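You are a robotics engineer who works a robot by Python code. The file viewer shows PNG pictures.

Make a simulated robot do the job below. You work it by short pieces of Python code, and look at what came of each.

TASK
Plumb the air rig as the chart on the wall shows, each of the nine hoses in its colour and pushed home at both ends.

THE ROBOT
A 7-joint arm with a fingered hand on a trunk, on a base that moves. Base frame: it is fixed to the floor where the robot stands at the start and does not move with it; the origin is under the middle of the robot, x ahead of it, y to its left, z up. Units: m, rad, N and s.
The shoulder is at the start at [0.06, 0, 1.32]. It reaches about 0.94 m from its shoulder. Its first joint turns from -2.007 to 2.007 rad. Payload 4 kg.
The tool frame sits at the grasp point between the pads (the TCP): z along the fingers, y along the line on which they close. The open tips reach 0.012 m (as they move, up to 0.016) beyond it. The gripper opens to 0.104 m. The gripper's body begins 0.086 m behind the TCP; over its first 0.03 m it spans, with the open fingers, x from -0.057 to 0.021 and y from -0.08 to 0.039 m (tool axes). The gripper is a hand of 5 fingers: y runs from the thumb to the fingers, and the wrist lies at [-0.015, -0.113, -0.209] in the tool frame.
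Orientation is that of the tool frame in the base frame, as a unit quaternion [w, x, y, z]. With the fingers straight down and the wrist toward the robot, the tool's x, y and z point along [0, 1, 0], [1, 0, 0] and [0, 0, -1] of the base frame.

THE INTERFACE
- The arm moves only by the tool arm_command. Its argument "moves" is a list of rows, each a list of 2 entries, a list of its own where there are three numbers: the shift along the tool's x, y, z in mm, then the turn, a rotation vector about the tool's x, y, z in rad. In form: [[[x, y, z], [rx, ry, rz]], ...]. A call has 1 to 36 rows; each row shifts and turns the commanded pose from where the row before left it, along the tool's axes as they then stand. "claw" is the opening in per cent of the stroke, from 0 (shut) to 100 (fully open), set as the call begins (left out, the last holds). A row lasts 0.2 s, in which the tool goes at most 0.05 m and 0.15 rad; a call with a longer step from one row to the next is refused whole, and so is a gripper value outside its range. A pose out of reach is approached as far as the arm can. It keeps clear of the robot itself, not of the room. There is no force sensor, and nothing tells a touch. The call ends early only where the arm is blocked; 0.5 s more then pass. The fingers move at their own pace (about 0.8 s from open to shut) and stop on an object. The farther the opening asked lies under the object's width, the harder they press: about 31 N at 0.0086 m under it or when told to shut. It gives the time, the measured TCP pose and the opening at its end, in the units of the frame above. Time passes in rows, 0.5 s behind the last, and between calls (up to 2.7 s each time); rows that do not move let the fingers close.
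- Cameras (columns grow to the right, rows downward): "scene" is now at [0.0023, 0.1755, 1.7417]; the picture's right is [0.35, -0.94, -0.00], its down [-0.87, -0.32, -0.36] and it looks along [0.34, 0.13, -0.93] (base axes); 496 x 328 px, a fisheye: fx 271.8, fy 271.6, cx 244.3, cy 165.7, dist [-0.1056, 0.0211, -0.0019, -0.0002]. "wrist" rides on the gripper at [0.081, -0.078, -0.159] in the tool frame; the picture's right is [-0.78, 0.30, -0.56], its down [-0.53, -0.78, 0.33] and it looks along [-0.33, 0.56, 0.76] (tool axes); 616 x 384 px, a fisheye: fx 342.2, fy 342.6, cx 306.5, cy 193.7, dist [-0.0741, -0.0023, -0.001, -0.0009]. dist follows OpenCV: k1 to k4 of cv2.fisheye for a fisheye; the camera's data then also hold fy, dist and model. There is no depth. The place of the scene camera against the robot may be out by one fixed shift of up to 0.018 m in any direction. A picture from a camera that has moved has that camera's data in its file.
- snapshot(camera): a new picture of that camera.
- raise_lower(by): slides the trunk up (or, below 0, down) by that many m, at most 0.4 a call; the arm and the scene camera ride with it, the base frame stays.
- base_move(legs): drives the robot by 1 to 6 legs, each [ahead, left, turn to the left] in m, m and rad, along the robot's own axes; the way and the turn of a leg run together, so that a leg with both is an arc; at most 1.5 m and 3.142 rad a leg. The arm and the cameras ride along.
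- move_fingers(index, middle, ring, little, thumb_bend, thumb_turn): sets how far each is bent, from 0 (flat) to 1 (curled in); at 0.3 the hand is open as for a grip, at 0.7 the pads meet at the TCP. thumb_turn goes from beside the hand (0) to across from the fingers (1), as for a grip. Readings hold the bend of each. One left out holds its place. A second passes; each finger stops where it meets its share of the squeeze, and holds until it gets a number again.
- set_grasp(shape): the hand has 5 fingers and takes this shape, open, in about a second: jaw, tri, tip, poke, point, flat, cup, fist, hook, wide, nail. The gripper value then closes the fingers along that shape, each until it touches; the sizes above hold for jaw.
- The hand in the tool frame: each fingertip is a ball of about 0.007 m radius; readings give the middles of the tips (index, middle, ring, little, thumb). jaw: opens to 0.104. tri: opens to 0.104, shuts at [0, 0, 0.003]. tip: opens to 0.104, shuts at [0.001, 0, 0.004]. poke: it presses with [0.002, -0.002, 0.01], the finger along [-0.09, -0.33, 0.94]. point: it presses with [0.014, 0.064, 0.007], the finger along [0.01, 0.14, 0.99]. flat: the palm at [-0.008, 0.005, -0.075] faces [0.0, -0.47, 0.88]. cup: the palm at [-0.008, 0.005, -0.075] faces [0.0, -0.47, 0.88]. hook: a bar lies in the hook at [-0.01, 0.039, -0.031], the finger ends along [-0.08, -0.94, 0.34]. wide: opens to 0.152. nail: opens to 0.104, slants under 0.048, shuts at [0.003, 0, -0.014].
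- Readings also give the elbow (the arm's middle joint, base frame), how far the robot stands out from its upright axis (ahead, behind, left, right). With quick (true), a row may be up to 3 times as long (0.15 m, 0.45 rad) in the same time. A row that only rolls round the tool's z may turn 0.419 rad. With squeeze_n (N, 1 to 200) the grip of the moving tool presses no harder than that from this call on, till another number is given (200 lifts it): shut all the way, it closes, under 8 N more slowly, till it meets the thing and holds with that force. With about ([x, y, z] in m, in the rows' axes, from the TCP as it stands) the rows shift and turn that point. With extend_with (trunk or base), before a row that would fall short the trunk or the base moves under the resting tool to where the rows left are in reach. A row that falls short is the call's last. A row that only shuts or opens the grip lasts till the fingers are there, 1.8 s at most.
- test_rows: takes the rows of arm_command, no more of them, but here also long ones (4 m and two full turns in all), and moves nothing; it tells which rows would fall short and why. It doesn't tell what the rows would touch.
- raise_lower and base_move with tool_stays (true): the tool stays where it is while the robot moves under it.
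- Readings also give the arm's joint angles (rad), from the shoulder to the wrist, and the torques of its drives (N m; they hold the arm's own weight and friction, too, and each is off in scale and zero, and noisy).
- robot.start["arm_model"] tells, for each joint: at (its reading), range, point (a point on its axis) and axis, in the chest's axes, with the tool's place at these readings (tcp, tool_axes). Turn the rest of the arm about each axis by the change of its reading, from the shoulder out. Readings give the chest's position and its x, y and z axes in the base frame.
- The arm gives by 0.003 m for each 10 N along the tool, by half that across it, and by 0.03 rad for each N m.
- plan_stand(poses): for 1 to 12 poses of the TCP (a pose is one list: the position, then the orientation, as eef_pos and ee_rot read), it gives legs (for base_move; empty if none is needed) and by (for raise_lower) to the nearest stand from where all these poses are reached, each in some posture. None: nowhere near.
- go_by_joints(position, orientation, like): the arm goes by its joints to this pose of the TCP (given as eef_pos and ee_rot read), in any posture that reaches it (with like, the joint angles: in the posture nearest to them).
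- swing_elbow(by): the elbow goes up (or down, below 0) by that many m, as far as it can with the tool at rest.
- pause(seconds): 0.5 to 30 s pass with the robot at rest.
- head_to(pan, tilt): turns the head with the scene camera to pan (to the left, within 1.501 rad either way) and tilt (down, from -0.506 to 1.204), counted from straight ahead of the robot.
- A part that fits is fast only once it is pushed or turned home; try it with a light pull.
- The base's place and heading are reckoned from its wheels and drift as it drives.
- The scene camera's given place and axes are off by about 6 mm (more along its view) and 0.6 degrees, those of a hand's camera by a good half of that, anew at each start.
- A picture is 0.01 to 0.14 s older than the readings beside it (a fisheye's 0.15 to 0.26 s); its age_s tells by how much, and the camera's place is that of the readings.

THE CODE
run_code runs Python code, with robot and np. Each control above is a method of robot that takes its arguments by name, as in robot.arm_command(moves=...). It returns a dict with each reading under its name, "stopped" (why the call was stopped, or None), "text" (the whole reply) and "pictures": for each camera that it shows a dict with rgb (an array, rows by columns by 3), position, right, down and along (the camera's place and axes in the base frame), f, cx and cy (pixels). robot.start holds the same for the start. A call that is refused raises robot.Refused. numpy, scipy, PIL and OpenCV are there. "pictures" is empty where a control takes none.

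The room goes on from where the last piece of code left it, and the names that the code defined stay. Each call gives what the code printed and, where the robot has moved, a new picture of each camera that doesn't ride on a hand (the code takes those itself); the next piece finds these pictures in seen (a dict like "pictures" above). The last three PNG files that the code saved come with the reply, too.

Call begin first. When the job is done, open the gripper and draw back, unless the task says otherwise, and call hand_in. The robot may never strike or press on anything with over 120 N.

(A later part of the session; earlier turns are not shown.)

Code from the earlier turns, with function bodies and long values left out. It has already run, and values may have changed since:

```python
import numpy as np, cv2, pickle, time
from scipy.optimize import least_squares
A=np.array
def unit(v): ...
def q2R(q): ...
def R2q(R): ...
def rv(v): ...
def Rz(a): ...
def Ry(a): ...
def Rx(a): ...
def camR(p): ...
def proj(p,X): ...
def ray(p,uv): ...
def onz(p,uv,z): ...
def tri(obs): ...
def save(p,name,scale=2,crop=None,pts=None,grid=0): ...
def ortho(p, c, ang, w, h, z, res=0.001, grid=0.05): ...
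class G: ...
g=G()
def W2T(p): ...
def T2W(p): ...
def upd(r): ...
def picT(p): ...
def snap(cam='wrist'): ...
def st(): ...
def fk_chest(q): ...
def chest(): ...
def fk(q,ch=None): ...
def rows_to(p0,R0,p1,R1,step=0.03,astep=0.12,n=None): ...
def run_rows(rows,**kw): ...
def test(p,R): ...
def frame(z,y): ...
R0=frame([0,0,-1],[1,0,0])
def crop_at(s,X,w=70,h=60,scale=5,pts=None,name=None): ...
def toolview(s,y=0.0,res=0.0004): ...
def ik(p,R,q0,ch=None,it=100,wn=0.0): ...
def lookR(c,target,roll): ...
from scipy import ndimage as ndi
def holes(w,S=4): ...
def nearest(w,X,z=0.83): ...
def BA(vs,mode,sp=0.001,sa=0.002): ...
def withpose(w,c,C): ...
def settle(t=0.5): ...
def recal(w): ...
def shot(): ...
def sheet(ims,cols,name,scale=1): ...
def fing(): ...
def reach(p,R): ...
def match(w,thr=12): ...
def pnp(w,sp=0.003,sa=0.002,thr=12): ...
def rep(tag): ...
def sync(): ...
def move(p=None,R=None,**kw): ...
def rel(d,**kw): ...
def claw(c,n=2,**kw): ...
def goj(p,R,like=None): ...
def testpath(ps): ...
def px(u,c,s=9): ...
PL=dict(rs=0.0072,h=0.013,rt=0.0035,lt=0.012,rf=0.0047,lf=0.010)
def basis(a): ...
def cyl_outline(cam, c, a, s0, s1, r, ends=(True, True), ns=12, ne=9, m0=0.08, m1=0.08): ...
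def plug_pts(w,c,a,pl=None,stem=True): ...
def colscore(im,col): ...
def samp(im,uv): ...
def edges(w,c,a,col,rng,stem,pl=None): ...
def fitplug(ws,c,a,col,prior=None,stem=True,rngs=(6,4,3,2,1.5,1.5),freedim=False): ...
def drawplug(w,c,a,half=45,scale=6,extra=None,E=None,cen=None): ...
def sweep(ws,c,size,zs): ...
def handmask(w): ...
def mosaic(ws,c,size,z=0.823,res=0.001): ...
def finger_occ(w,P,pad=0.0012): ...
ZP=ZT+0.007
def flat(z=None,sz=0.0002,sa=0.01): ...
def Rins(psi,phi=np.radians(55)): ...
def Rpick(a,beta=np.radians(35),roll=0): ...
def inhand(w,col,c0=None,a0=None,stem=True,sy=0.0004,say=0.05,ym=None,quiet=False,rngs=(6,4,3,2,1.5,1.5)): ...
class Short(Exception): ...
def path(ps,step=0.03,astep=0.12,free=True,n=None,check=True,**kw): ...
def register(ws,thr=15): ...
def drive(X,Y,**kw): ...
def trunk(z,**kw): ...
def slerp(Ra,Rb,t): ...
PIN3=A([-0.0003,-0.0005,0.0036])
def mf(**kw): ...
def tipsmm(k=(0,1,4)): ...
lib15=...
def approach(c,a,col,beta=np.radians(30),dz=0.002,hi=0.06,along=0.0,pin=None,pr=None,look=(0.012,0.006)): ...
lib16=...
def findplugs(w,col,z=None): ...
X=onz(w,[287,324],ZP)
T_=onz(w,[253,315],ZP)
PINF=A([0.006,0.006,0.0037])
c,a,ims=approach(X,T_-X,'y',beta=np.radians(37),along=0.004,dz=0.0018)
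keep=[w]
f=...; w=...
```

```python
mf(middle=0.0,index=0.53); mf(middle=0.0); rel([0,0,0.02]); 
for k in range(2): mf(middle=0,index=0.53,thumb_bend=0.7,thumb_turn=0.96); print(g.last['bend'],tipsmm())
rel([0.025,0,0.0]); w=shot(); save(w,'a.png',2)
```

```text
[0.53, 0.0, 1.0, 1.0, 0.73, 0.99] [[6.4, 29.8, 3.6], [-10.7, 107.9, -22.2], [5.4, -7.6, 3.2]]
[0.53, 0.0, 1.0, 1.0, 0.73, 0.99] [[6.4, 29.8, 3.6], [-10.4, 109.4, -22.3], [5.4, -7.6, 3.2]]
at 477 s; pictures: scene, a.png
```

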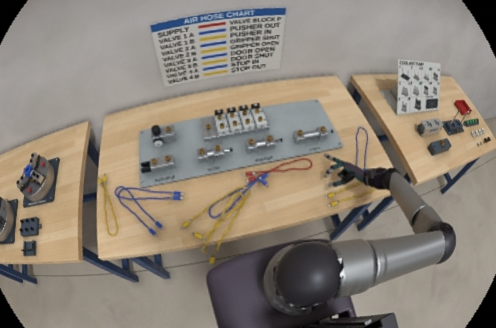

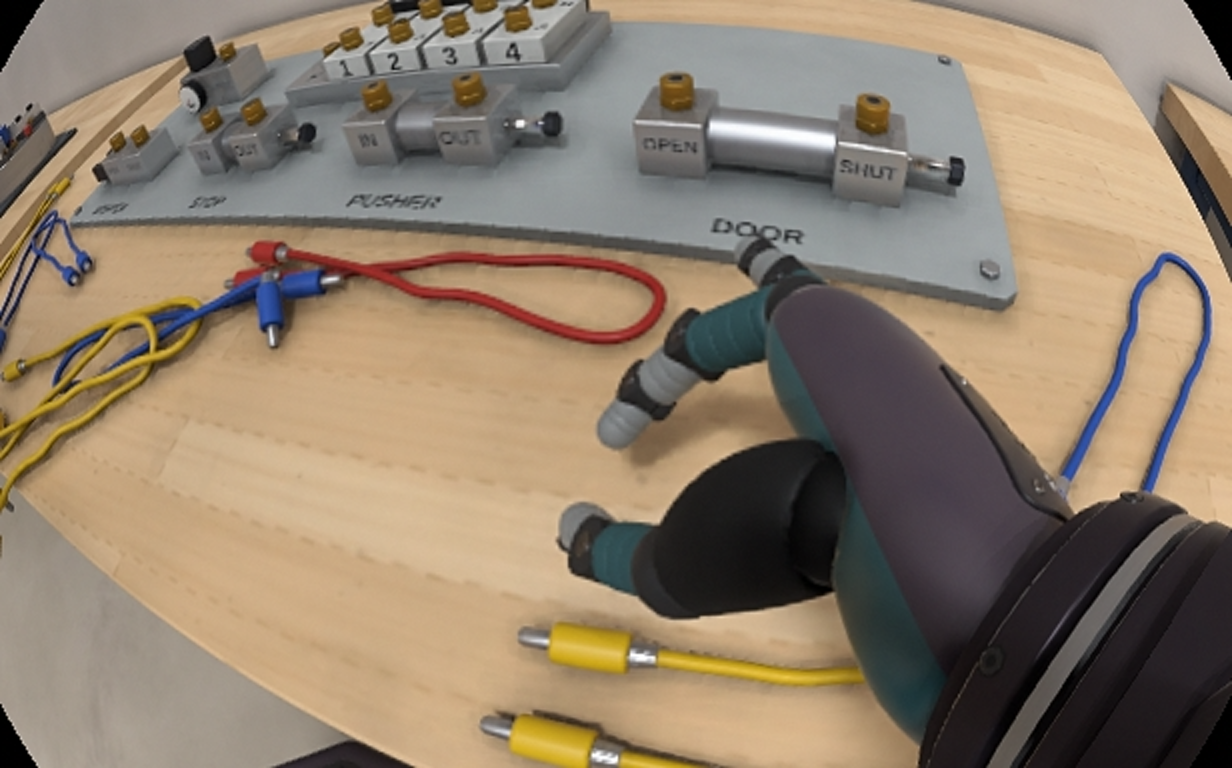

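```python
X=onz(w,[295,324],ZP); T_=onz(w,[260,318],ZP); f=fitplug([w],X,T_-X,'y',flat()); print(f['c'],f['a'])
PINF=A([0.006,0.0085,0.0035])
c,a,ims=approach(f['c'],f['a'],'y',beta=np.radians(37),along=0.004,dz=0.0028)
print(g.last['joint torques'],tipsmm())
mf(index=0.66); print(g.last['bend'],tipsmm()); w=shot(); print(tipsmm(),g.last['joint torques'])
f=fitplug([w],c,a,'y',flat()); print('flat fit',w['tR'].T@(f['c']-w['tp']),w['tR'].T@f['a'])
f=inhand(w,'y',w['tR'].T@(f['c']-w['tp']),w['tR'].T@f['a']); ims.append(drawplug(w,f['c'],f['a'],50,3)); keep=[w]
move(g.cp+[0.003,0,0.016],g.cR@Ry(0.1),step=0.008); w=shot(); f=inhand(w,'y',f['ct'],f['at']); ims.append(drawplug(w,f['c'],f['a'],50,3)); print(tipsmm()); keep.append(w)
sheet(ims,4,'a.png',1.5)
```

```text
[ 0.4482 -0.3877  0.8274] [-0.1058  0.9944 -0.003 ]
plug [ 0.4494 -0.3896  0.8274] [-0.11   0.994 -0.002] 35 36 0.21
plug [ 0.4487 -0.3894  0.8275] [-0.106  0.994 -0.008] 39 39 0.19
[0.39, -18.05, 6.34, 0.7, 0.68, 0.28, -0.07] [[6.4, 29.8, 3.6], [-10.4, 109.4, -22.3], [5.5, -6.9, 2.3]]
[0.63, 0.0, 1.0, 1.0, 0.48, 0.99] [[6.3, 15.4, 5.3], [-10.4, 109.4, -22.3], [5.5, -11.5, 1.9]]
[[6.2, 11.0, 3.8], [-10.4, 109.4, -22.3], [7.0, -15.4, 2.3]] [0.28, -18.33, 6.37, 0.43, 0.64, 0.38, -0.04]
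flat fit [0.0033 0.0054 0.0036] [0.7996 0.015  0.6003]
in hand c [ 10.8  -1.6 -11. ] ay -0.011 phi 60.0 n -14.3 tip [31.5 -1.8  1. ] fit 13 18 0.42 px [299.3 245.4] [258.1 232.4] open 0.0119
in hand c [  8.2  -2.7 -12.5] ay -0.000 phi 57.8 n -15.2 tip [28.5 -2.7  0.3] fit 1 1 0.0 px [304.  248.7] [262.7 236. ] open 0.0157
[[5.6, 12.2, 3.9], [-10.4, 109.4, -22.3], [2.1, -18.3, 1.5]]
at 486 s; pictures: scene, a.png
```

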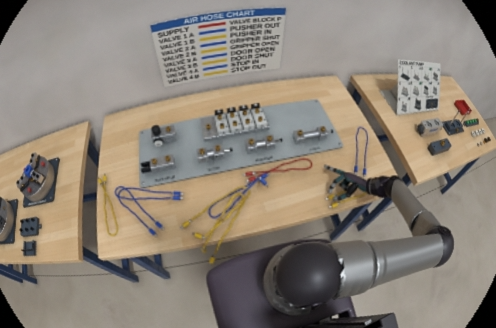

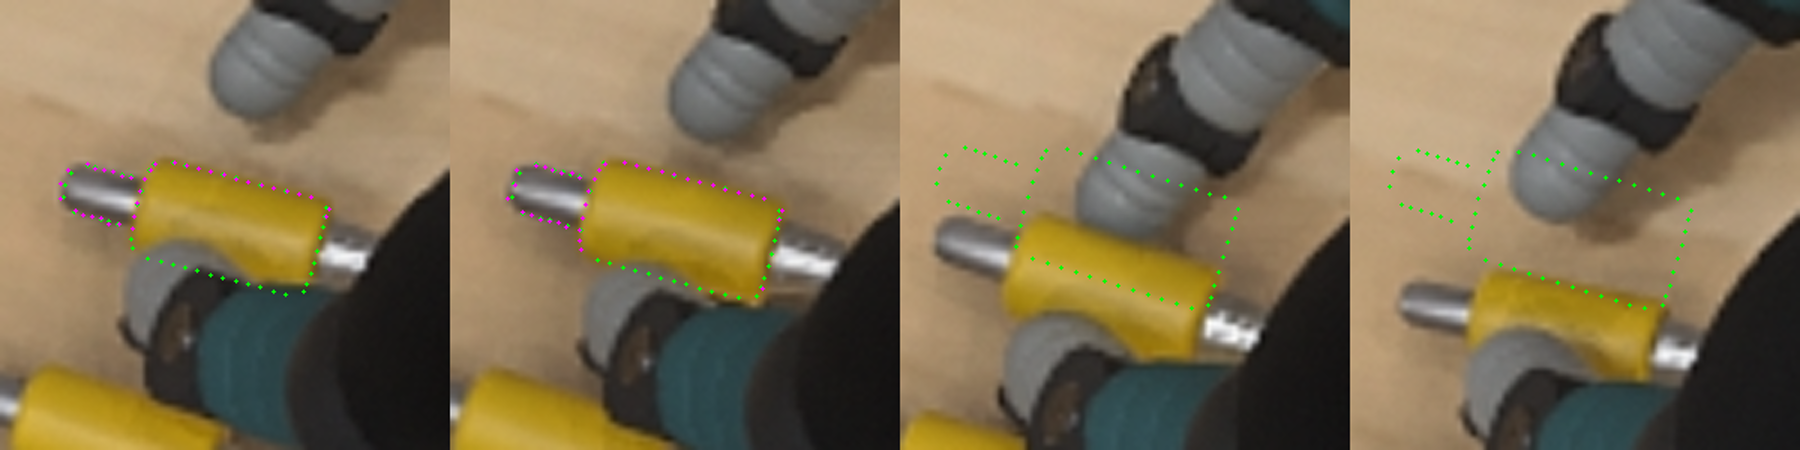

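```python
rel([0,0,0.1]); upd(robot.set_grasp(shape='tri')); sync(); claw(30,2)
move([0.6,-0.15,1.05],Rz(0.6)@R0)
drive(0.0,0.0); trunk(1.33)
move([0.68,-0.05,1.05],Rz(0.5)@R0); w1=shot(); move([0.66,-0.15,1.05],Rz(0.8)@R0); w2=shot(); register([w1,w2])
ws=[]
for P,R in [([0.42,0.0,0.92],Rz(0.9)@R0),([0.38,0.08,0.92],Rz(0.9)@Ry(0.3)@R0),([0.38,-0.02,0.90],Rz(0.9)@Rx(0.5)@R0),([0.42,0.04,0.92],Rz(0.2)@R0)]:
    try: move(P,R); ws.append(shot())
    except Short as e: print(e)
sheet(ws,2,'a.png',1.5)
```

```text
chest [0.0032 0.0044 1.259 ]
move err [-2.4859 -3.6418  0.3243] [-0.0024 -0.0038  0.0002]
register [7, 5] [ 2.6 -1.4  0.6 -0.7] cost 0.7
move err [6.6549 2.6079 0.5036] [-0.0002 -0.004   0.0006]
at 511 s; pictures: scene, a.png
```

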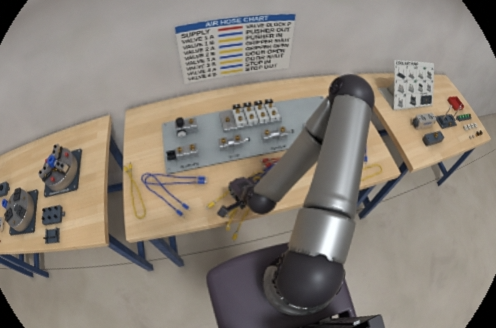

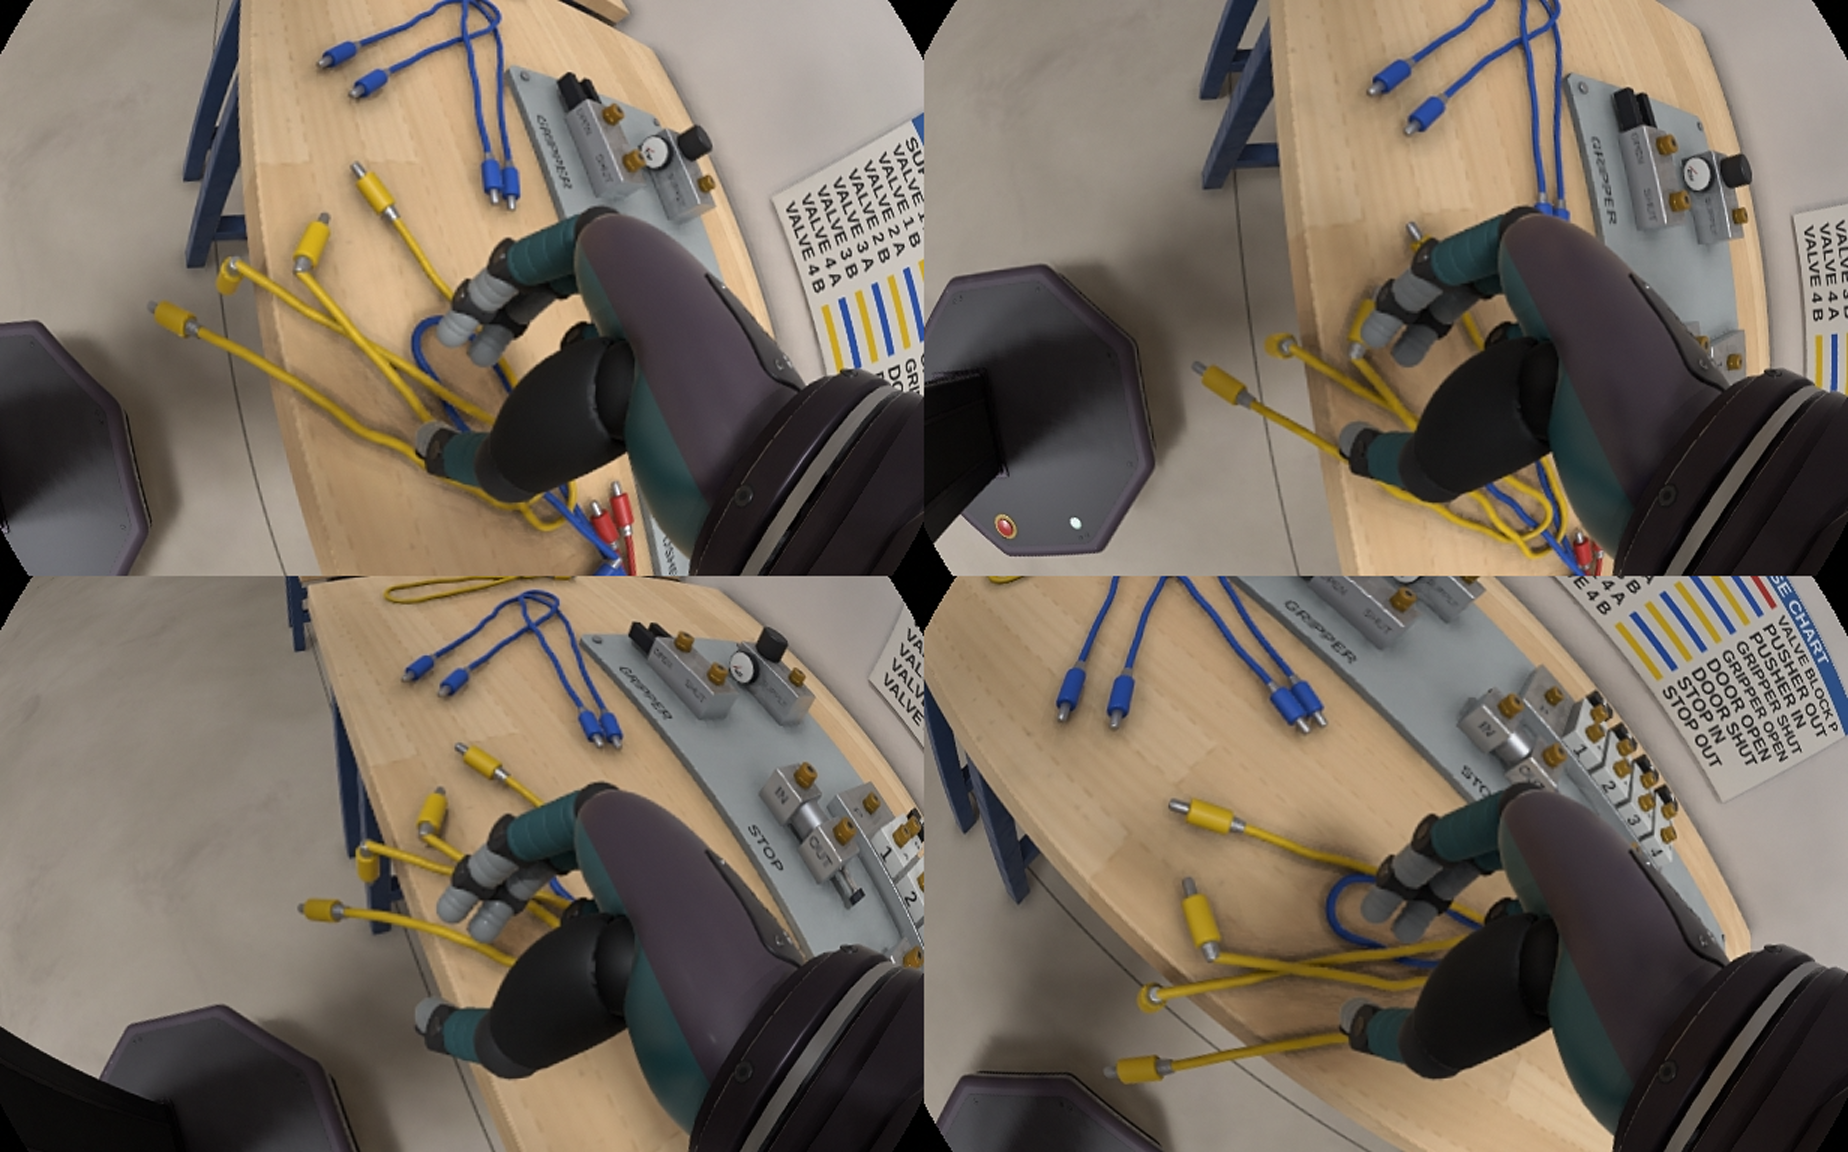

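```python
lib17=r'''
PL.update(ch=0.0007,ct=0.0012)
def plug_pts(w,c,a,pl=None,stem=True):
    pl=pl or PL; cam=w['position']; h,rs,ch=pl['h'],pl['rs'],pl['ch']
    P,T=cyl_outline(cam,c,a,-h,h,rs,(False,False),m0=0.1,m1=0.1); P=[P];T=[T]
    d=cam-c; u=unit(d-a*(d@a)); v=np.cross(a,u)
    for s,sg in ((-h,-1),(h,1)):
        tilt=((d@a-s)*sg)/np.linalg.norm(d)   # >0: this end face is seen
        t=np.linspace(-0.95,0.95,9); k=-np.tanh(tilt/0.01)
        P.append(c+a*s+(rs-ch)*(k*np.cos(t)[:,None]*u+np.sin(t)[:,None]*v)); T.append(-k*np.sin(t)[:,None]*u+np.cos(t)[:,None]*v)
    k=[0]*24+[1]*9+[2]*9
    if stem:
        s1=h+pl['lt']; P2,T2=cyl_outline(cam,c,a,h,s1,pl['rt'],(False,False),6,3,0.25,0.25); P.append(P2); T.append(T2)
        kk=-np.tanh(((d@a-s1))/np.linalg.norm(d)/0.01); t=np.linspace(-0.6,0.6,3)
        P.append(c+a*s1+(pl['rt']-pl['ct'])*(kk*np.cos(t)[:,None]*u+np.sin(t)[:,None]*v)); T.append(-kk*np.sin(t)[:,None]*u+np.cos(t)[:,None]*v); k+=[3]*12+[4]*3
    return np.vstack(P),np.vstack(T),A(k)
def fitplug(ws,c,a,col,prior=None,stem=True,rngs=(6,4,3,2,1.5,1.5),freedim=False,sv_=0.0007,pl=None):
    c=A(c,float); a=unit(a); pl=dict(pl or PL); nv=len(ws) if len(ws)>1 else 0; D=np.zeros((len(ws),3)); nd=4 if freedim else 0
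    for rng in rngs:
        stm=stem and rng<=2
        E=[edges(w,c+d,a,col,rng,stm,pl) for w,d in zip(ws,D)]; u,v=basis(a)
        def un(x):
            p2=dict(pl)
            if freedim:
                for i,kk in enumerate(['rs','h','rt','lt']): p2[kk]=pl[kk]+x[5+i]
            return c+x[:3],unit(a+u*x[3]*50+v*x[4]*50),p2,(D+x[5+nd:].reshape(-1,3) if nv else D)
        def res(x):
            cc,aa,p2,DD=un(x); out=[]
            for w,(e,n,wt,k),d in zip(ws,E,DD):
                out.append(((proj(w,plug_pts(w,cc+d,aa,p2,stm)[0])-e)*n).sum(1)*wt/max(0.25,rng*0.15))
            return np.concatenate(out)
        def full(x):
            r=res(x); r=np.sign(r)*np.sqrt(2*np.log1p(r*r/2)); cc,aa,_,DD=un(x); r=np.r_[r,x/0.01,DD.ravel()/sv_]
            if prior is not None: r=np.r_[r,prior(cc,aa)]
            return r
        s=least_squares(full,np.zeros(5+nd+3*nv),x_scale=0.001,max_nfev=25); r=res(s.x); c,a,pl,D=un(s.x)
    wt=np.concatenate([e[2] for e in E]); rr=r[wt>0]
    return dict(c=c,a=a,n=int((np.abs(rr)<2.5).sum()),nall=len(rr),rms=float(np.sqrt(np.mean(np.minimum(rr**2,9)))*0.25) if len(rr) else 9,pl=pl,E=E,D=D,cost=s.cost)
'''
open('lib.py','a').write(lib17); exec(lib17)
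def sp(q,col,row): return (A(q)+.5)/1.5-.5-A([616*col,384*row])
C_=[sp((175,319),0,0),sp((1222,382),1,0),sp((322,910),0,1),sp((1137,1070),1,1)]; T_=[sp((151,306),0,0),sp((1194,366),1,0),sp((299,908),0,1),sp((1105,1073),1,1)]
c,e=tri(list(zip(ws,C_))); t,e2=tri(list(zip(ws,T_))); print(c,e,t,e2)
f=fitplug(ws,c,t-c,'y',freedim=True); print({k:v for k,v in f.items() if k!='E'})
ims=[drawplug(w,f['c']+d,f['a'],30,7,E=E) for w,d,E in zip(ws,f['D'],f['E'])]; fr=f
c,e=tri(list(zip(ws,[sp((228,279),0,0),sp((1277,348),1,0),sp((368,866),0,1),sp((1150,999),1,1)])));print(c,e)
f=fitplug(ws,c,[0,0,-1],'y',stem=False); print({k:v for k,v in f.items() if k!='E'})
ims+=[drawplug(w,f['c']+d,f['a'],30,7,E=E) for w,d,E in zip(ws,f['D'],f['E'])]
sheet(ims,4,'a.png')
```

```text
[0.3338 0.0785 0.7875] [0.9, 0.6, 0.1, 1.3] [0.3189 0.0909 0.7768] [1.2, 0.7, 0.4, 1.3]
{'c': array([0.3332, 0.0784, 0.789 ]), 'a': array([-0.6125,  0.5573, -0.5606]), 'n': 171, 'nall': 180, 'rms': 0.1991359165222979, 'pl': {'rs': np.float64(0.006963443229838873), 'h': np.float64(0.011007806519252672), 'rt': np.float64(0.0035500111505823947), 'lt': np.float64(0.012674003233446154), 'rf': 0.0047, 'lf': 0.01, 'ch': 0.0007, 'ct': 0.0012}, 'D': array([[-0.0001,  0.0004, -0.0001],
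       [ 0.0005, -0.0004,  0.0002],
       [-0.0001, -0.0003, -0.0002],
       [-0.0004,  0.0003,  0.0001]]), 'cost': np.float64(41.792575929119025)}
[0.3704 0.0961 0.7983] [0.7, 1.2, 0.7, 1.0]
{'c': array([0.3704, 0.0965, 0.8015]), 'a': array([ 0.0028,  0.0163, -0.9999]), 'n': 116, 'nall': 137, 'rms': 0.3685323227221288, 'pl': {'rs': 0.007, 'h': 0.012, 'rt': 0.0035, 'lt': 0.012, 'rf': 0.0047, 'lf': 0.01, 'ch': 0.0007, 'ct': 0.0012}, 'D': array([[-0.0001,  0.0001, -0.0002],
       [ 0.0005, -0.    ,  0.0003],
       [ 0.0003, -0.0004, -0.0005],
       [-0.0007,  0.0003,  0.0004]]), 'cost': np.float64(89.18779161588583)}
at 511 s; pictures: a.png
```

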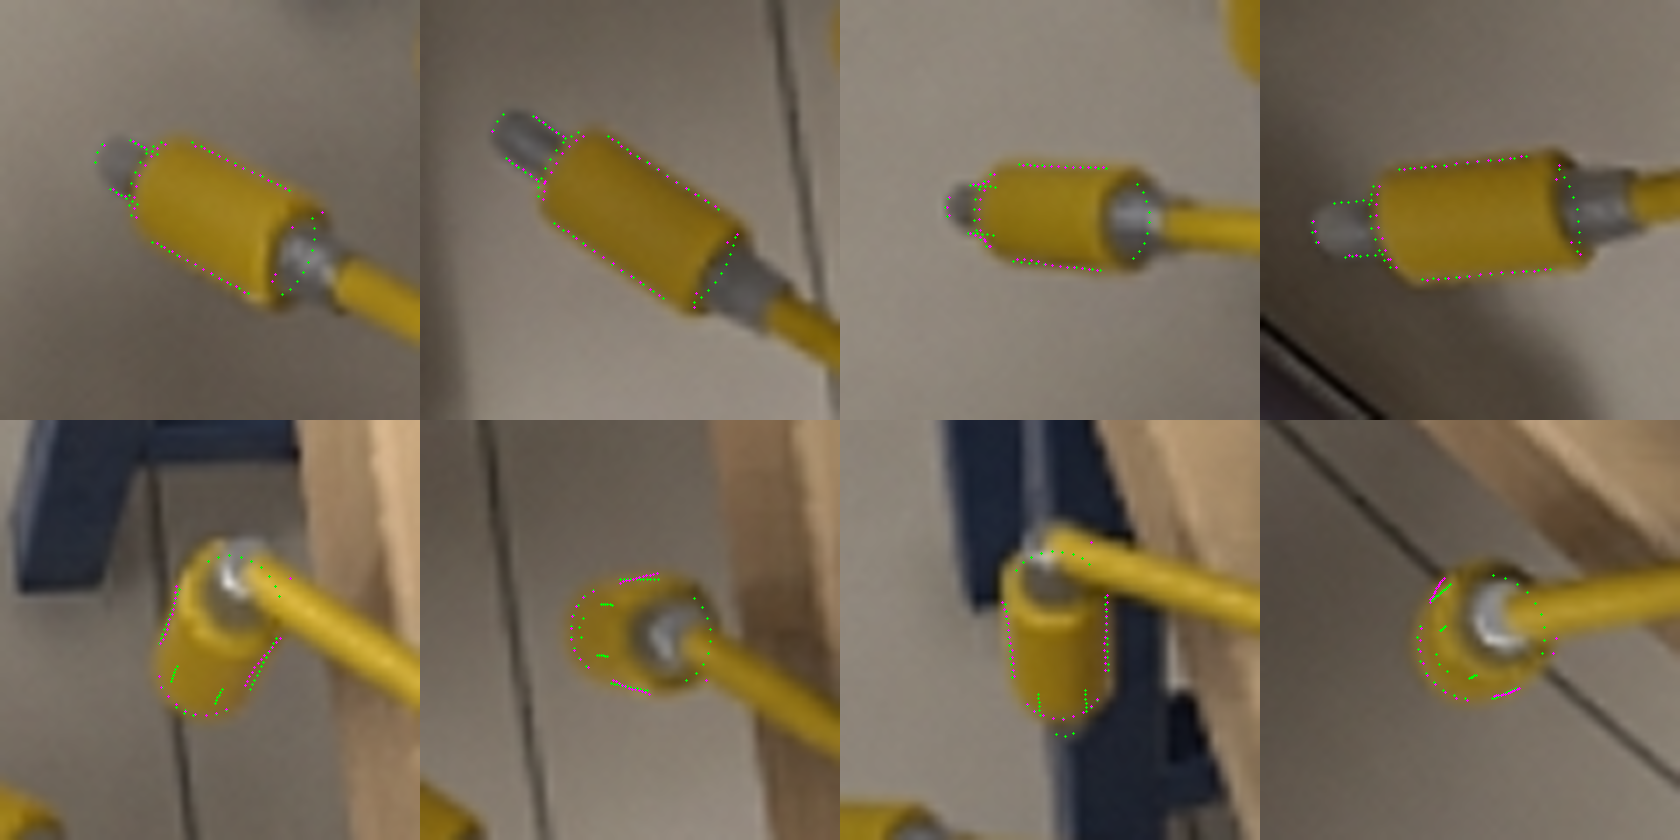

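```python
PL.update(h=0.011,lt=0.0128)
open('lib.py','a').write("\nPL.update(h=0.011,lt=0.0128)\nPIN3=A([-0.0003,-0.0005,0.0036])\n")
c=fr['c']; a=fr['a']; R=Rpick(a,np.radians(45)); p=c-R@PIN3
path([(p+[0,0,0.1],R)],claw=23); move(p-R[:,2]*0.02,R); w1=shot(); move(p-R[:,2]*0.008,R); w2=shot()
f=fitplug(ws+[w1,w2],c,a,'y'); print(f['c'],f['a'],f['n'],f['nall'],f['rms'],f['D'][-2:]); c=f['c']+f['D'][-2:].mean(0); a=f['a']; p=c-R@PIN3
move(p,R); w=shot(); f=fitplug([w],c,a,'y',lambda cc,aa:np.r_[(cc-c)/0.001,(aa-a)/0.01]); print(w['tR'].T@(f['c']-w['tp']),w['tR'].T@f['a']); fing()
sheet([drawplug(w1,c,a,60,4),drawplug(w2,c,a,60,4),drawplug(w,f['c'],f['a'],60,4)],3,'a.png')
```

```text
[0.3336 0.0787 0.7885] [-0.6148  0.5664 -0.5489] 246 262 0.2288958212161872 [[-0.      0.      0.0001]
 [ 0.0014  0.0009 -0.    ]]
[-0.0003 -0.0039  0.0051] [0.7139 0.0095 0.7002]
tri open 0.0251 bend [0.61, 0.61, 0.95, 0.96, 0.6, 1.0] [[9.2, 18.9, 4.5], [-8.1, 17.9, 3.2], [-0.3, -20.3, 3.3]]
at 517 s; pictures: scene, a.png
```

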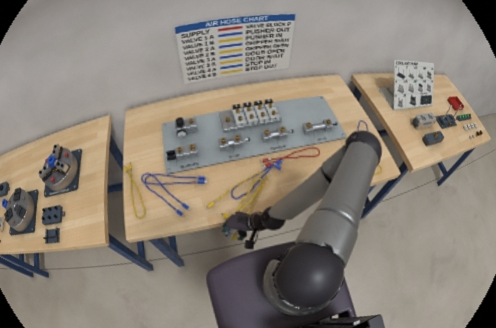

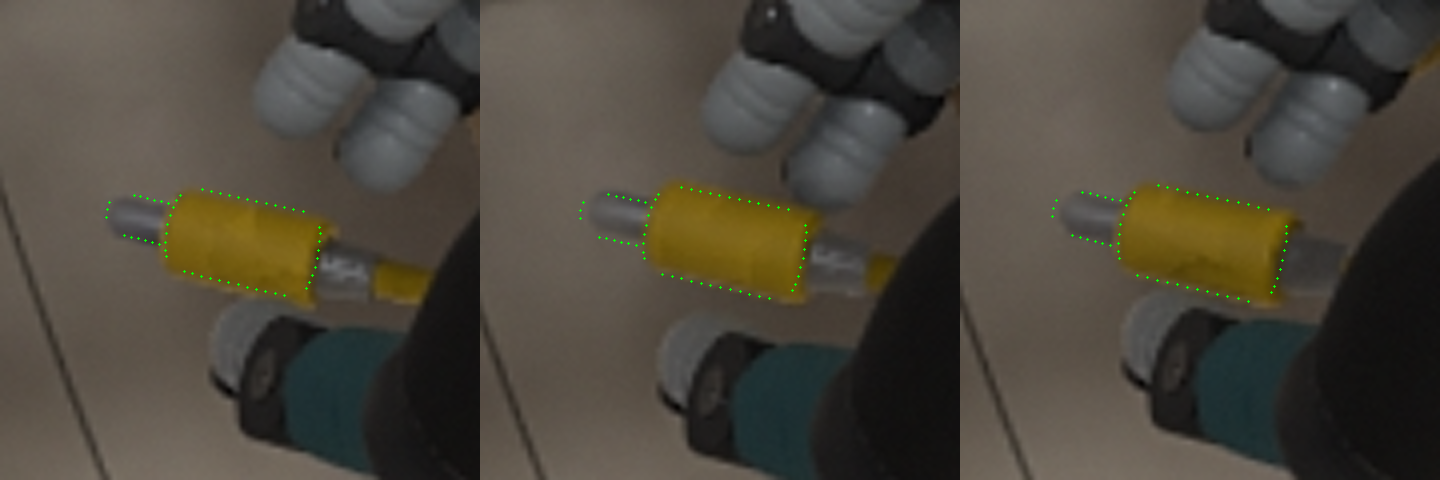

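```python
PL.update(h=0.012,lt=0.012)
for w_ in [w1,w2,w]:
    d=unit(c-w_['position']); f=fitplug([w_],c,a,'y',lambda cc,aa:np.r_[((cc-c)@d)/0.0005,((aa-a)@d)/0.005],freedim=True); print({k:round(v*1000,2) for k,v in f['pl'].items()},f['n'],f['rms'])
f=fitplug([w],c,a,'y',lambda cc,aa:np.r_[((cc-c)@d)/0.0005,((aa-a)@d)/0.005]); ct=w['tR'].T@(f['c']-w['tp']); print(ct)
rel(w['tR']@(ct-A([-0.0003,-0.002,0.0030])))
w=shot(); f=fitplug([w],f['c'],a,'y',lambda cc,aa:np.r_[((cc-c)@d)/0.0005,((aa-a)@d)/0.005]); print(w['tR'].T@(f['c']-w['tp'])); ims=[drawplug(w,f['c'],f['a'],50,4)]
claw(0,5,squeeze_n=15); fing(); w=shot(); fing(); f=inhand(w,'y',PIN3,A([0.707,0,0.707])); ims.append(drawplug(w,f['c'],f['a'],50,4))
sheet(ims,3,'a.png')
```

```text
{'rs': np.float64(6.96), 'h': np.float64(11.77), 'rt': np.float64(3.51), 'lt': np.float64(12.18), 'rf': 4.7, 'lf': 10.0, 'ch': 0.7, 'ct': 1.2} 37 0.16721900416561628
{'rs': np.float64(6.85), 'h': np.float64(11.63), 'rt': np.float64(3.42), 'lt': np.float64(12.08), 'rf': 4.7, 'lf': 10.0, 'ch': 0.7, 'ct': 1.2} 40 0.11324292635080545
{'rs': np.float64(6.78), 'h': np.float64(11.45), 'rt': np.float64(3.39), 'lt': np.float64(11.99), 'rf': 4.7, 'lf': 10.0, 'ch': 0.7, 'ct': 1.2} 31 0.19667026120318926
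[-0.0012 -0.0035  0.0053]
[-0.0004 -0.0011  0.0039]
tri open 0.0021 bend [0.71, 0.72, 0.99, 1.0, 0.68, 1.0] [[8.9, 0.8, 4.4], [-9.1, 4.0, -0.3], [-0.2, -4.9, -0.1]]
tri open 0.0002 bend [0.71, 0.72, 1.0, 1.0, 0.71, 1.0] [[9.6, -1.0, 2.7], [-9.5, 2.3, 1.8], [-1.0, -4.1, 1.8]]
in hand c [-0.3 -2.2  3.6] ay 0.000 phi 45.0 n 4.2 tip [16.7 -2.2 20.6] fit 0 0 9 px [300.5 260.3] [264.  252.5] open 0.0002
at 523 s; pictures: scene, a.png
```

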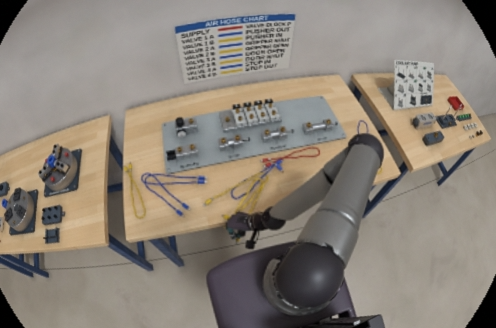

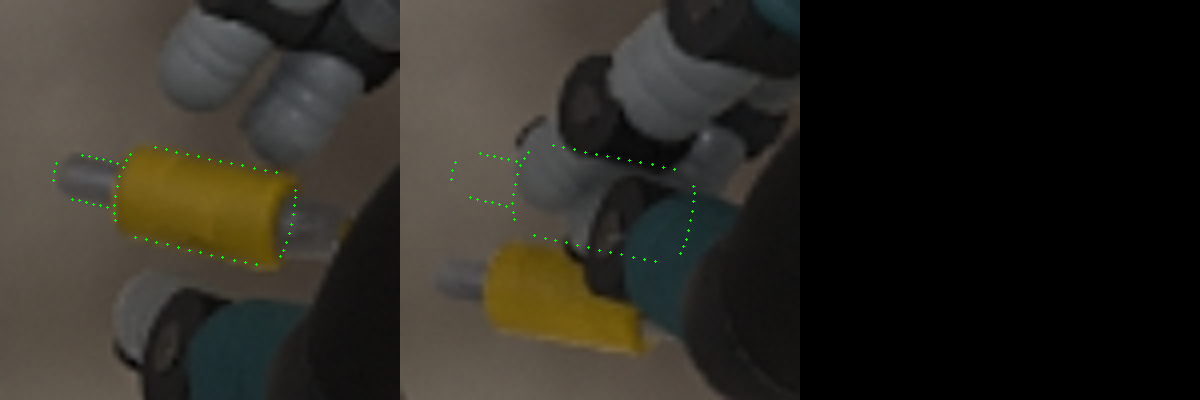

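```python
PL.update(h=0.0117,lt=0.0122); open('lib.py','a').write("\nPL.update(h=0.0117,lt=0.0122)\n")
claw(23,3); move(p-R[:,2]*0.03,R); mf(ring=1,little=1); w1=shot()
R=Rpick(a,np.radians(28)); p=c-R@PIN3
move(p-R[:,2]*0.03+R[:,1]*0.04+[0,0,0.03],R@Rx(0.3)); w2=shot()
move(p-R[:,2]*0.03+[0,0,0.02],R@Rx(-0.3)); w3=shot()
move(p-R[:,2]*0.015,R); w4=shot()
f=fitplug([w1,w2,w3,w4],c,a,'y',rngs=(12,9,6,4,3,2,1.5,1.5)); print(f['c'],f['a'],f['n'],f['nall'],f['rms'],f['D'])
sheet([drawplug(w_,f['c']+d,f['a'],55,4) for w_,d in zip([w1,w2,w3,w4],f['D'])],4,'a.png')
```

```text
[0.3228 0.0725 0.7863] [-0.0225  0.9674 -0.2523] 11 18 0.5020710422008137 [[ 0.     -0.0001  0.    ]
 [-0.      0.0001 -0.    ]
 [ 0.      0.      0.    ]
 [ 0.      0.      0.    ]]
at 536 s; pictures: scene, a.png
```

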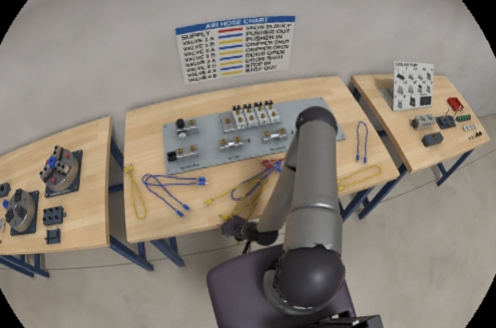

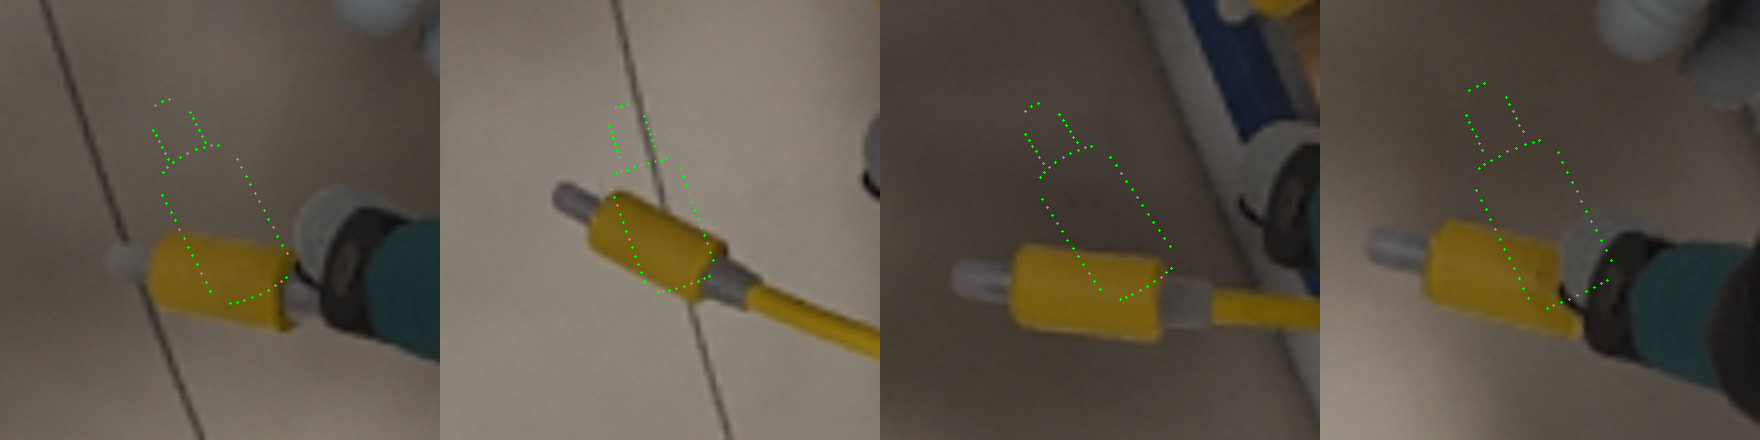

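```python
lib18=r'''
def blobs(w,col,dist):
    cs=(colscore(w['rgb'],col)>0.45); cs=ndi.binary_closing(cs,iterations=1); r=0.0046*w['f']/dist
    dt=ndi.distance_transform_edt(cs); core=dt>r+0.3; lab,n=ndi.label(core); out=[]
    for i in range(n):
        m=(ndi.distance_transform_edt(lab!=i+1)<=r+1.2)&cs; yy,xx=np.nonzero(m)
        e,v=np.linalg.eigh(np.cov(np.stack([xx,yy]))); out.append((A([xx.mean(),yy.mean()]),v[:,1],m.sum(),np.sqrt(e[1]/e[0])))
    return out
def blob(w,col,X):
    B=blobs(w,col,np.linalg.norm(X-w['position'])); uv=proj(w,X)
    if not B: return None
    return min(B,key=lambda b:np.linalg.norm(b[0]-uv))
def locate(ws,c,a,col,prior=None,z=None):
    B=[blob(w,col,A(c,float)) for w in ws]; ok=[(w,b) for w,b in zip(ws,B) if b is not None]
    if z is not None: c2=np.mean([onz(w,b[0],z) for w,b in ok],0)
    elif len(ok)>1: c2,e=tri([(w,b[0]) for w,b in ok])
    else: w,b=ok[0]; d=ray(w,b[0]); c2=w['position']+d*((c-w['position'])@d)
    return fitplug(ws,c2,a,col,prior)
'''
open('lib.py','a').write(lib18); exec(lib18)
f=locate([w1,w2,w3,w4],c+[-0.015,0,-0.01],a,'y'); print(f['c'],f['a'],f['n'],f['nall'],f['rms'],f['D'])
sheet([drawplug(w_,f['c']+d,f['a'],55,4) for w_,d in zip([w1,w2,w3,w4],f['D'])],4,'a.png'); save(w3,'b.png',2)
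```

```text
[0.3238 0.0641 0.7713] [-0.5674  0.452  -0.6883] 159 165 0.19898791589600226 [[ 0.0009  0.0005 -0.0006]
 [-0.0003 -0.0003  0.0004]
 [-0.     -0.0009  0.0011]
 [-0.0006  0.0008 -0.0009]]
at 536 s; pictures: a.png, b.png
```

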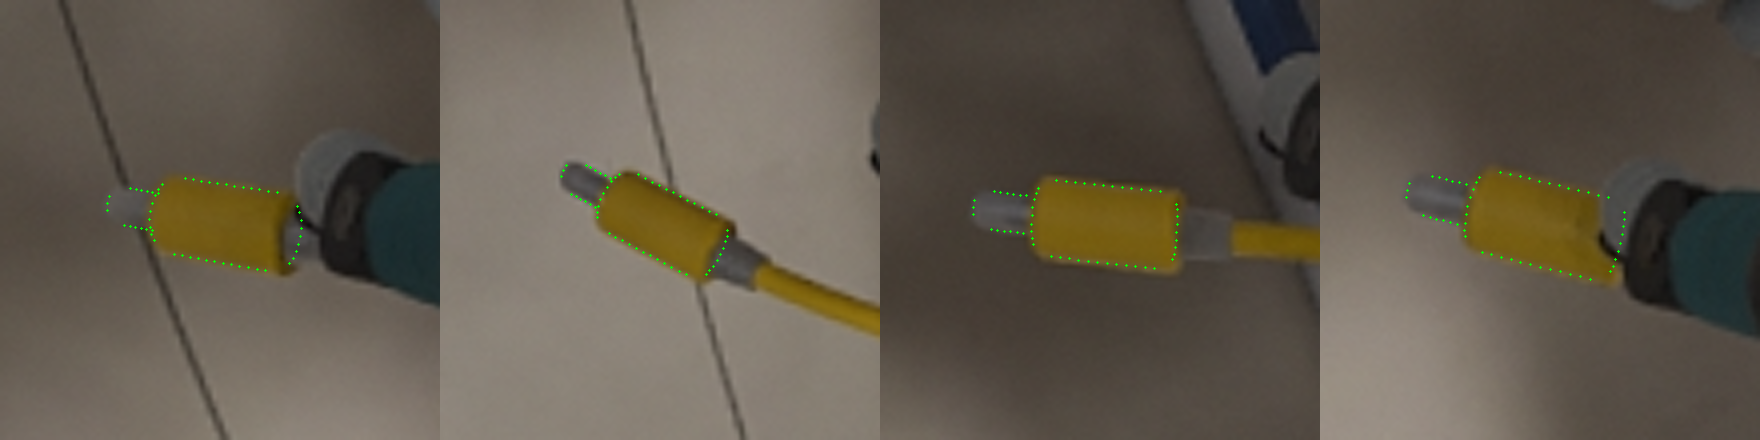

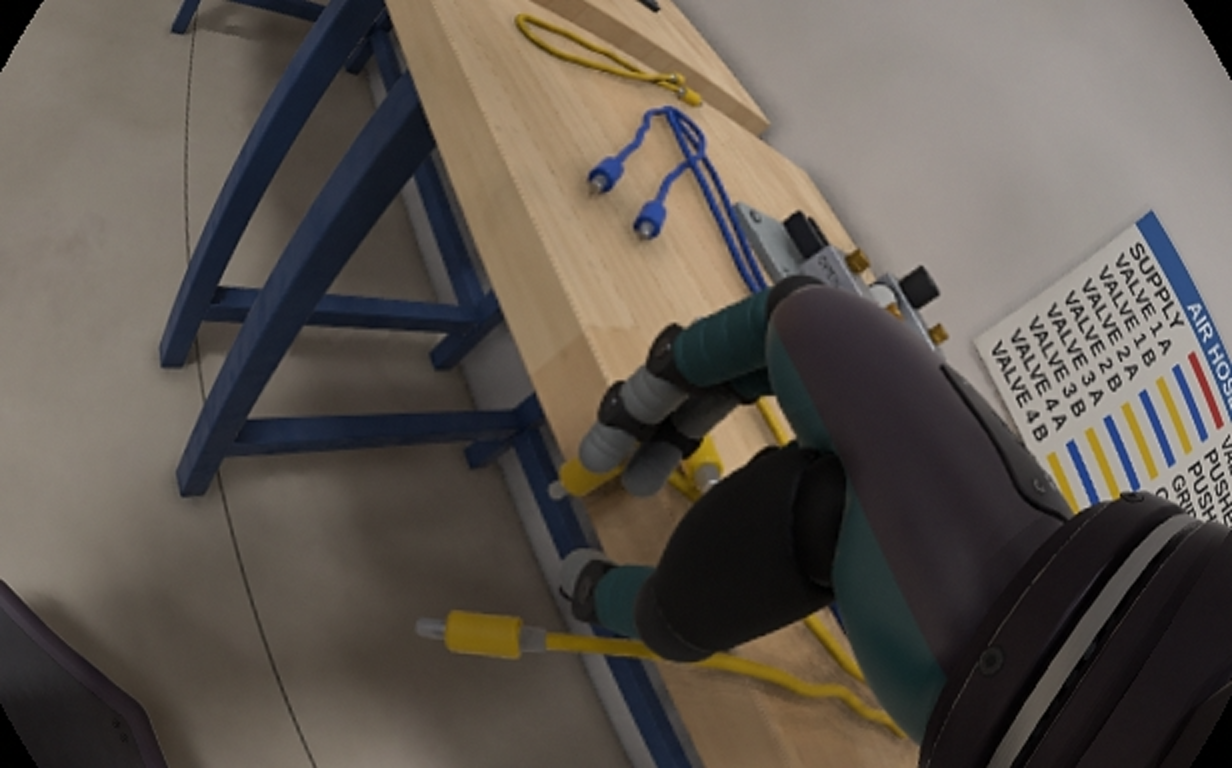

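```python
c=f['c']; a=f['a']; R=Rpick(a,np.radians(28)); PG=A([0.0,-0.001,0.0028]); p=c-R@PG
move(p-R[:,2]*0.02,R); ims=[]
def along_ray(w,c,a):
    d=unit(c-w['position']); return lambda cc,aa:np.r_[((cc-c)@d)/0.0004,((aa-a)@d)/0.005]
for dd in [0.01,0.005,0.0]:
    move(p-R[:,2]*dd,R); w=shot(); f=fitplug([w],c,a,'y',along_ray(w,c,a)); print((f['c']-c)*1000,f['a'],w['tR'].T@(f['c']-w['tp']),f['n']); ims.append(drawplug(w,f['c'],f['a'],50,4))
sheet(ims,3,'a.png'); fing()
```

```text
[-0.199   0.5431 -0.2687] [-0.5692  0.448  -0.6895] [ 0.0012 -0.0022  0.0132] 24
[ 0.2482 -0.2673  0.4581] [-0.565   0.4577 -0.6865] [-0.0023 -0.0013  0.0084] 22
[ 0.6447 -0.8183  1.3358] [-0.5656  0.4561 -0.687 ] [-0.0013 -0.0003  0.0038] 28
fingers open 0.0244 bend [0.61, 0.61, 1.0, 1.0, 0.61, 1.0] [[7.6, 18.8, 4.3], [-9.3, 18.6, 4.2], [0.0, -20.2, 2.9]]
at 540 s; pictures: scene, a.png
```

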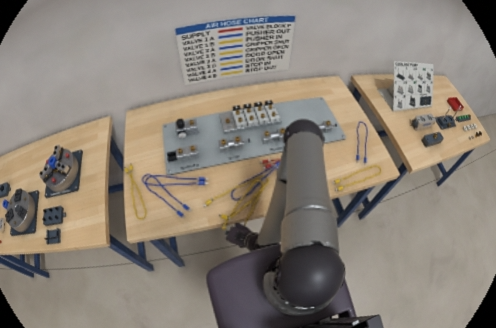

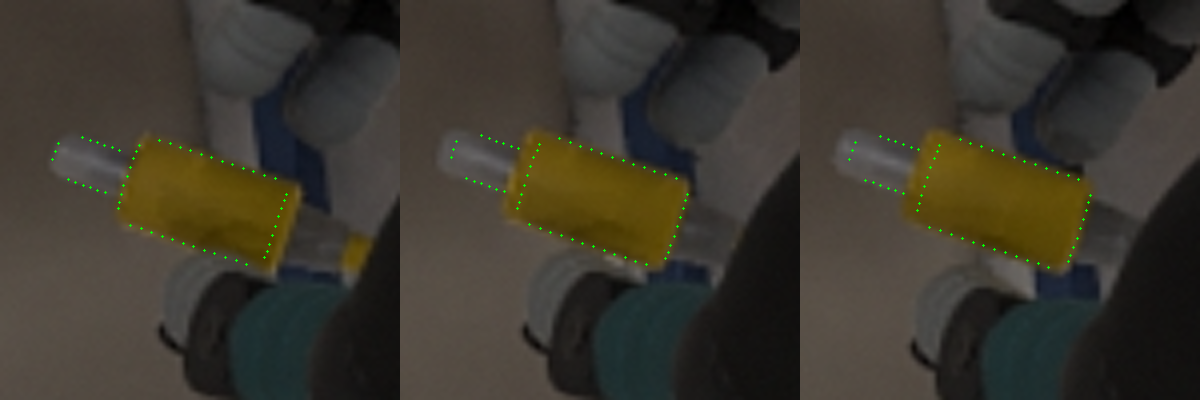

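```python
wpre=w
f=fitplug([w],c,a,'y',along_ray(w,c,a),freedim=True,pl=dict(PL,h=0.0128)); print({k:round(v*1000,2) for k,v in f['pl'].items()},f['n'],f['rms'],w['tR'].T@(f['c']-w['tp']))
claw(0,5,squeeze_n=15); fing(); w=shot(); fing(); f=inhand(w,'y',PG,A([0.88,0,0.47])); ims=[drawplug(w,f['c'],f['a'],50,6,E=f['E'][0])]
sheet(ims,3,'a.png')
```

```text
{'rs': np.float64(7.1), 'h': np.float64(12.87), 'rt': np.float64(2.02), 'lt': np.float64(12.47), 'rf': 4.7, 'lf': 10.0, 'ch': 0.7, 'ct': 1.2} 35 0.1116478960335768 [-0.0005 -0.0002  0.0046]
tri open 0.0094 bend [0.67, 0.67, 1.0, 1.0, 0.66, 1.0] [[8.0, 11.0, 3.8], [-8.7, 11.0, 3.4], [-0.1, -12.7, 3.4]]
tri open 0.0094 bend [0.67, 0.67, 1.0, 1.0, 0.66, 1.0] [[8.0, 11.0, 3.8], [-8.7, 11.0, 3.4], [-0.1, -12.7, 3.4]]
in hand c [ 0.2 -0.6  4.3] ay -0.006 phi 51.5 n 2.9 tip [18.9 -0.8 19.2] fit 21 23 0.28 px [300. 258.] [262.7 248.4] open 0.0094
at 543 s; pictures: scene, a.png
```

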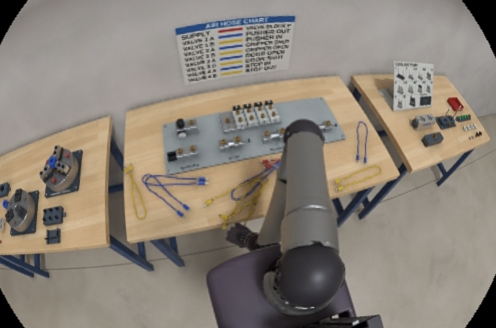

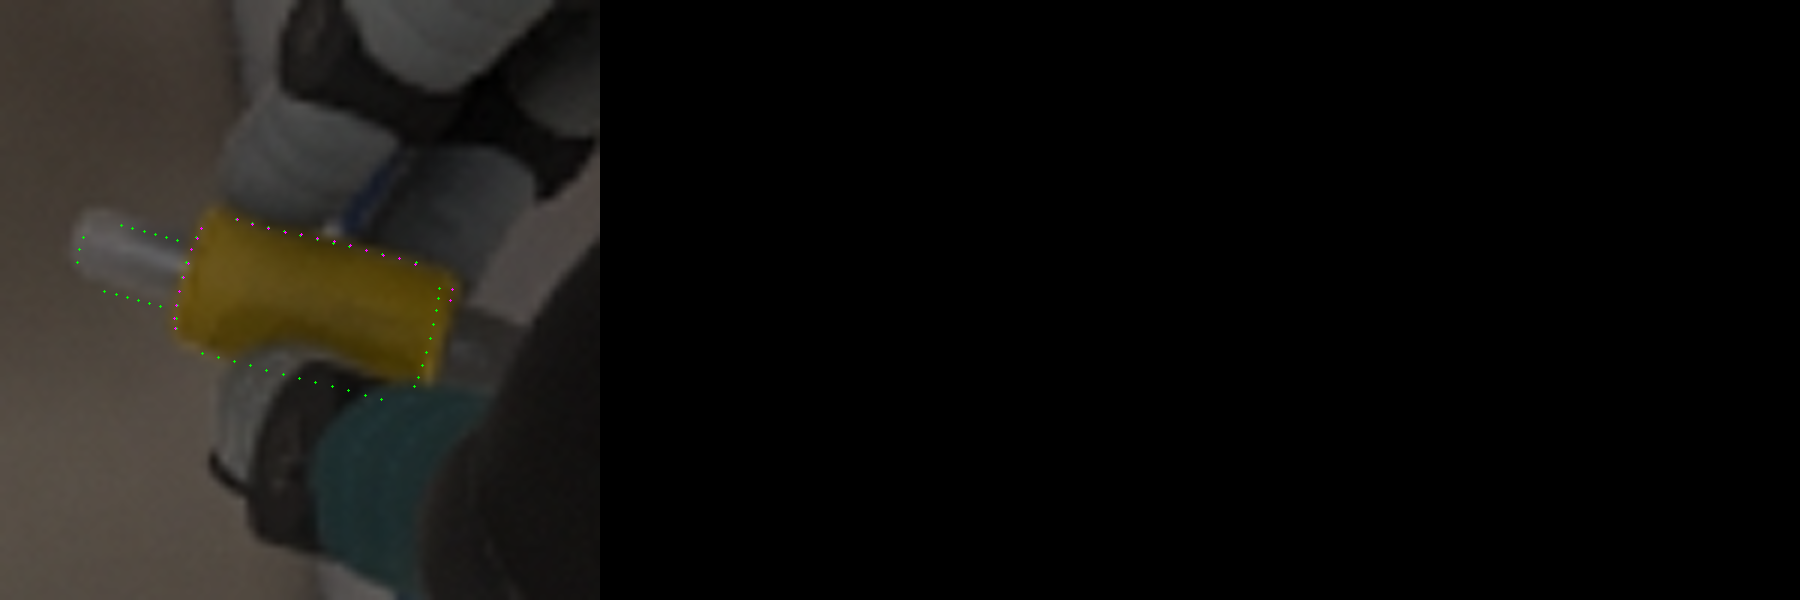

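```python
PL.update(h=0.0126,lt=0.0123,ch=0.0013); open('lib.py','a').write("\nPL.update(h=0.0126,lt=0.0123,ch=0.0013)\n")
f=inhand(w,'y',PG,A([0.88,0,0.47])); ims=[drawplug(w,f['c'],f['a'],50,3,E=f['E'][0])]
Ra=g.cR.copy(); pa=g.cp.copy()
def mon(P,R,**kw):
    global f,w
    move(P,R,**kw); w=shot(); f=inhand(w,COL,f['ct'],f['at']); ims.append(drawplug(w,f['c'],f['a'],50,3,E=f['E'][0])); print('   ',tipsmm(),'a',f['a'].round(2))
    if f['n']<8: sheet(ims,6,'a.png'); raise Short('lost')
COL='y'
mon(pa+[0,0,0.04],Ra,step=0.015); mon(pa+[0.02,0,0.09],Ra,step=0.015); mon(pa+[0.06,-0.03,0.12],Ra,step=0.015)
for k in range(1,5): mon(pa+[0.06+0.015*k,-0.03-0.01*k,0.12+0.008*k],Ra@Ry(-np.radians(9*k)),astep=0.08)
sheet(ims,6,'a.png'); save(snap('scene'),'b.png',7,(150,130,370,270)); save(w,'c.png',2)
```

```text
in hand c [-0.1 -0.8  3.5] ay -0.011 phi 54.4 n 2.3 tip [20.1 -1.1 18. ] fit 26 26 0.26 px [301.  258.3] [263.2 247.9] open 0.0094
in hand c [-0.1 -0.7  3.6] ay 0.001 phi 54.4 n 2.3 tip [20.2 -0.7 18.1] fit 21 21 0.21 px [300.9 258.1] [263.3 247.4] open 0.0094
    [[8.0, 11.0, 3.8], [-8.7, 11.0, 3.4], [-0.1, -12.7, 3.4]] a [-0.49  0.39 -0.78]
in hand c [ 0.  -0.8  3.4] ay 0.003 phi 55.4 n 2.1 tip [20.5 -0.7 17.6] fit 24 24 0.24 px [301. 258.] [263.3 246.9] open 0.0094
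    [[8.0, 11.0, 3.8], [-8.7, 11.0, 3.4], [-0.1, -12.7, 3.4]] a [-0.5   0.4  -0.77]
in hand c [-0.5 -0.1  4.3] ay 0.013 phi 52.9 n 3.7 tip [19.3  0.2 19.3] fit 27 29 0.28 px [301.2 257.8] [264.1 247.2] open 0.0097
    [[8.0, 11.0, 3.8], [-8.7, 11.0, 3.4], [-0.5, -12.2, 2.1]] a [-0.47  0.39 -0.79]
in hand c [-0.2 -0.4  3.8] ay -0.007 phi 52.4 n 3.1 tip [19.5 -0.6 19. ] fit 21 22 0.29 px [301.2 257.9] [263.7 248. ] open 0.0097
    [[8.0, 11.0, 3.8], [-8.7, 11.0, 3.4], [-0.5, -12.2, 2.1]] a [-0.37  0.28 -0.88]
in hand c [-0.6 -0.1  4.2] ay 0.013 phi 53.0 n 3.6 tip [19.3  0.2 19.1] fit 23 28 0.32 px [301.4 257.8] [264.2 247.1] open 0.0099
    [[8.0, 11.0, 3.8], [-8.7, 11.0, 3.4], [-0.5, -12.2, 2.1]] a [-0.25  0.22 -0.94]
in hand c [-0.  -0.7  4. ] ay -0.020 phi 53.9 n 2.5 tip [20.1 -1.2 18.6] fit 32 35 0.24 px [300.6 258.1] [262.8 248.2] open 0.0089
    [[8.0, 11.0, 3.8], [-8.0, 11.5, 4.4], [-0.7, -12.7, 3.4]] a [-0.17  0.11 -0.98]
in hand c [-0.1 -0.7  4.1] ay -0.019 phi 54.6 n 2.6 tip [20.1 -1.1 18.5] fit 37 39 0.26 px [300.6 258.2] [262.8 248.1] open 0.0089
    [[8.0, 11.0, 3.8], [-8.0, 11.5, 4.4], [-0.7, -12.7, 3.4]] a [-0.05  0.02 -1.  ]
at 556 s; pictures: scene, a.png, b.png, c.png
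```

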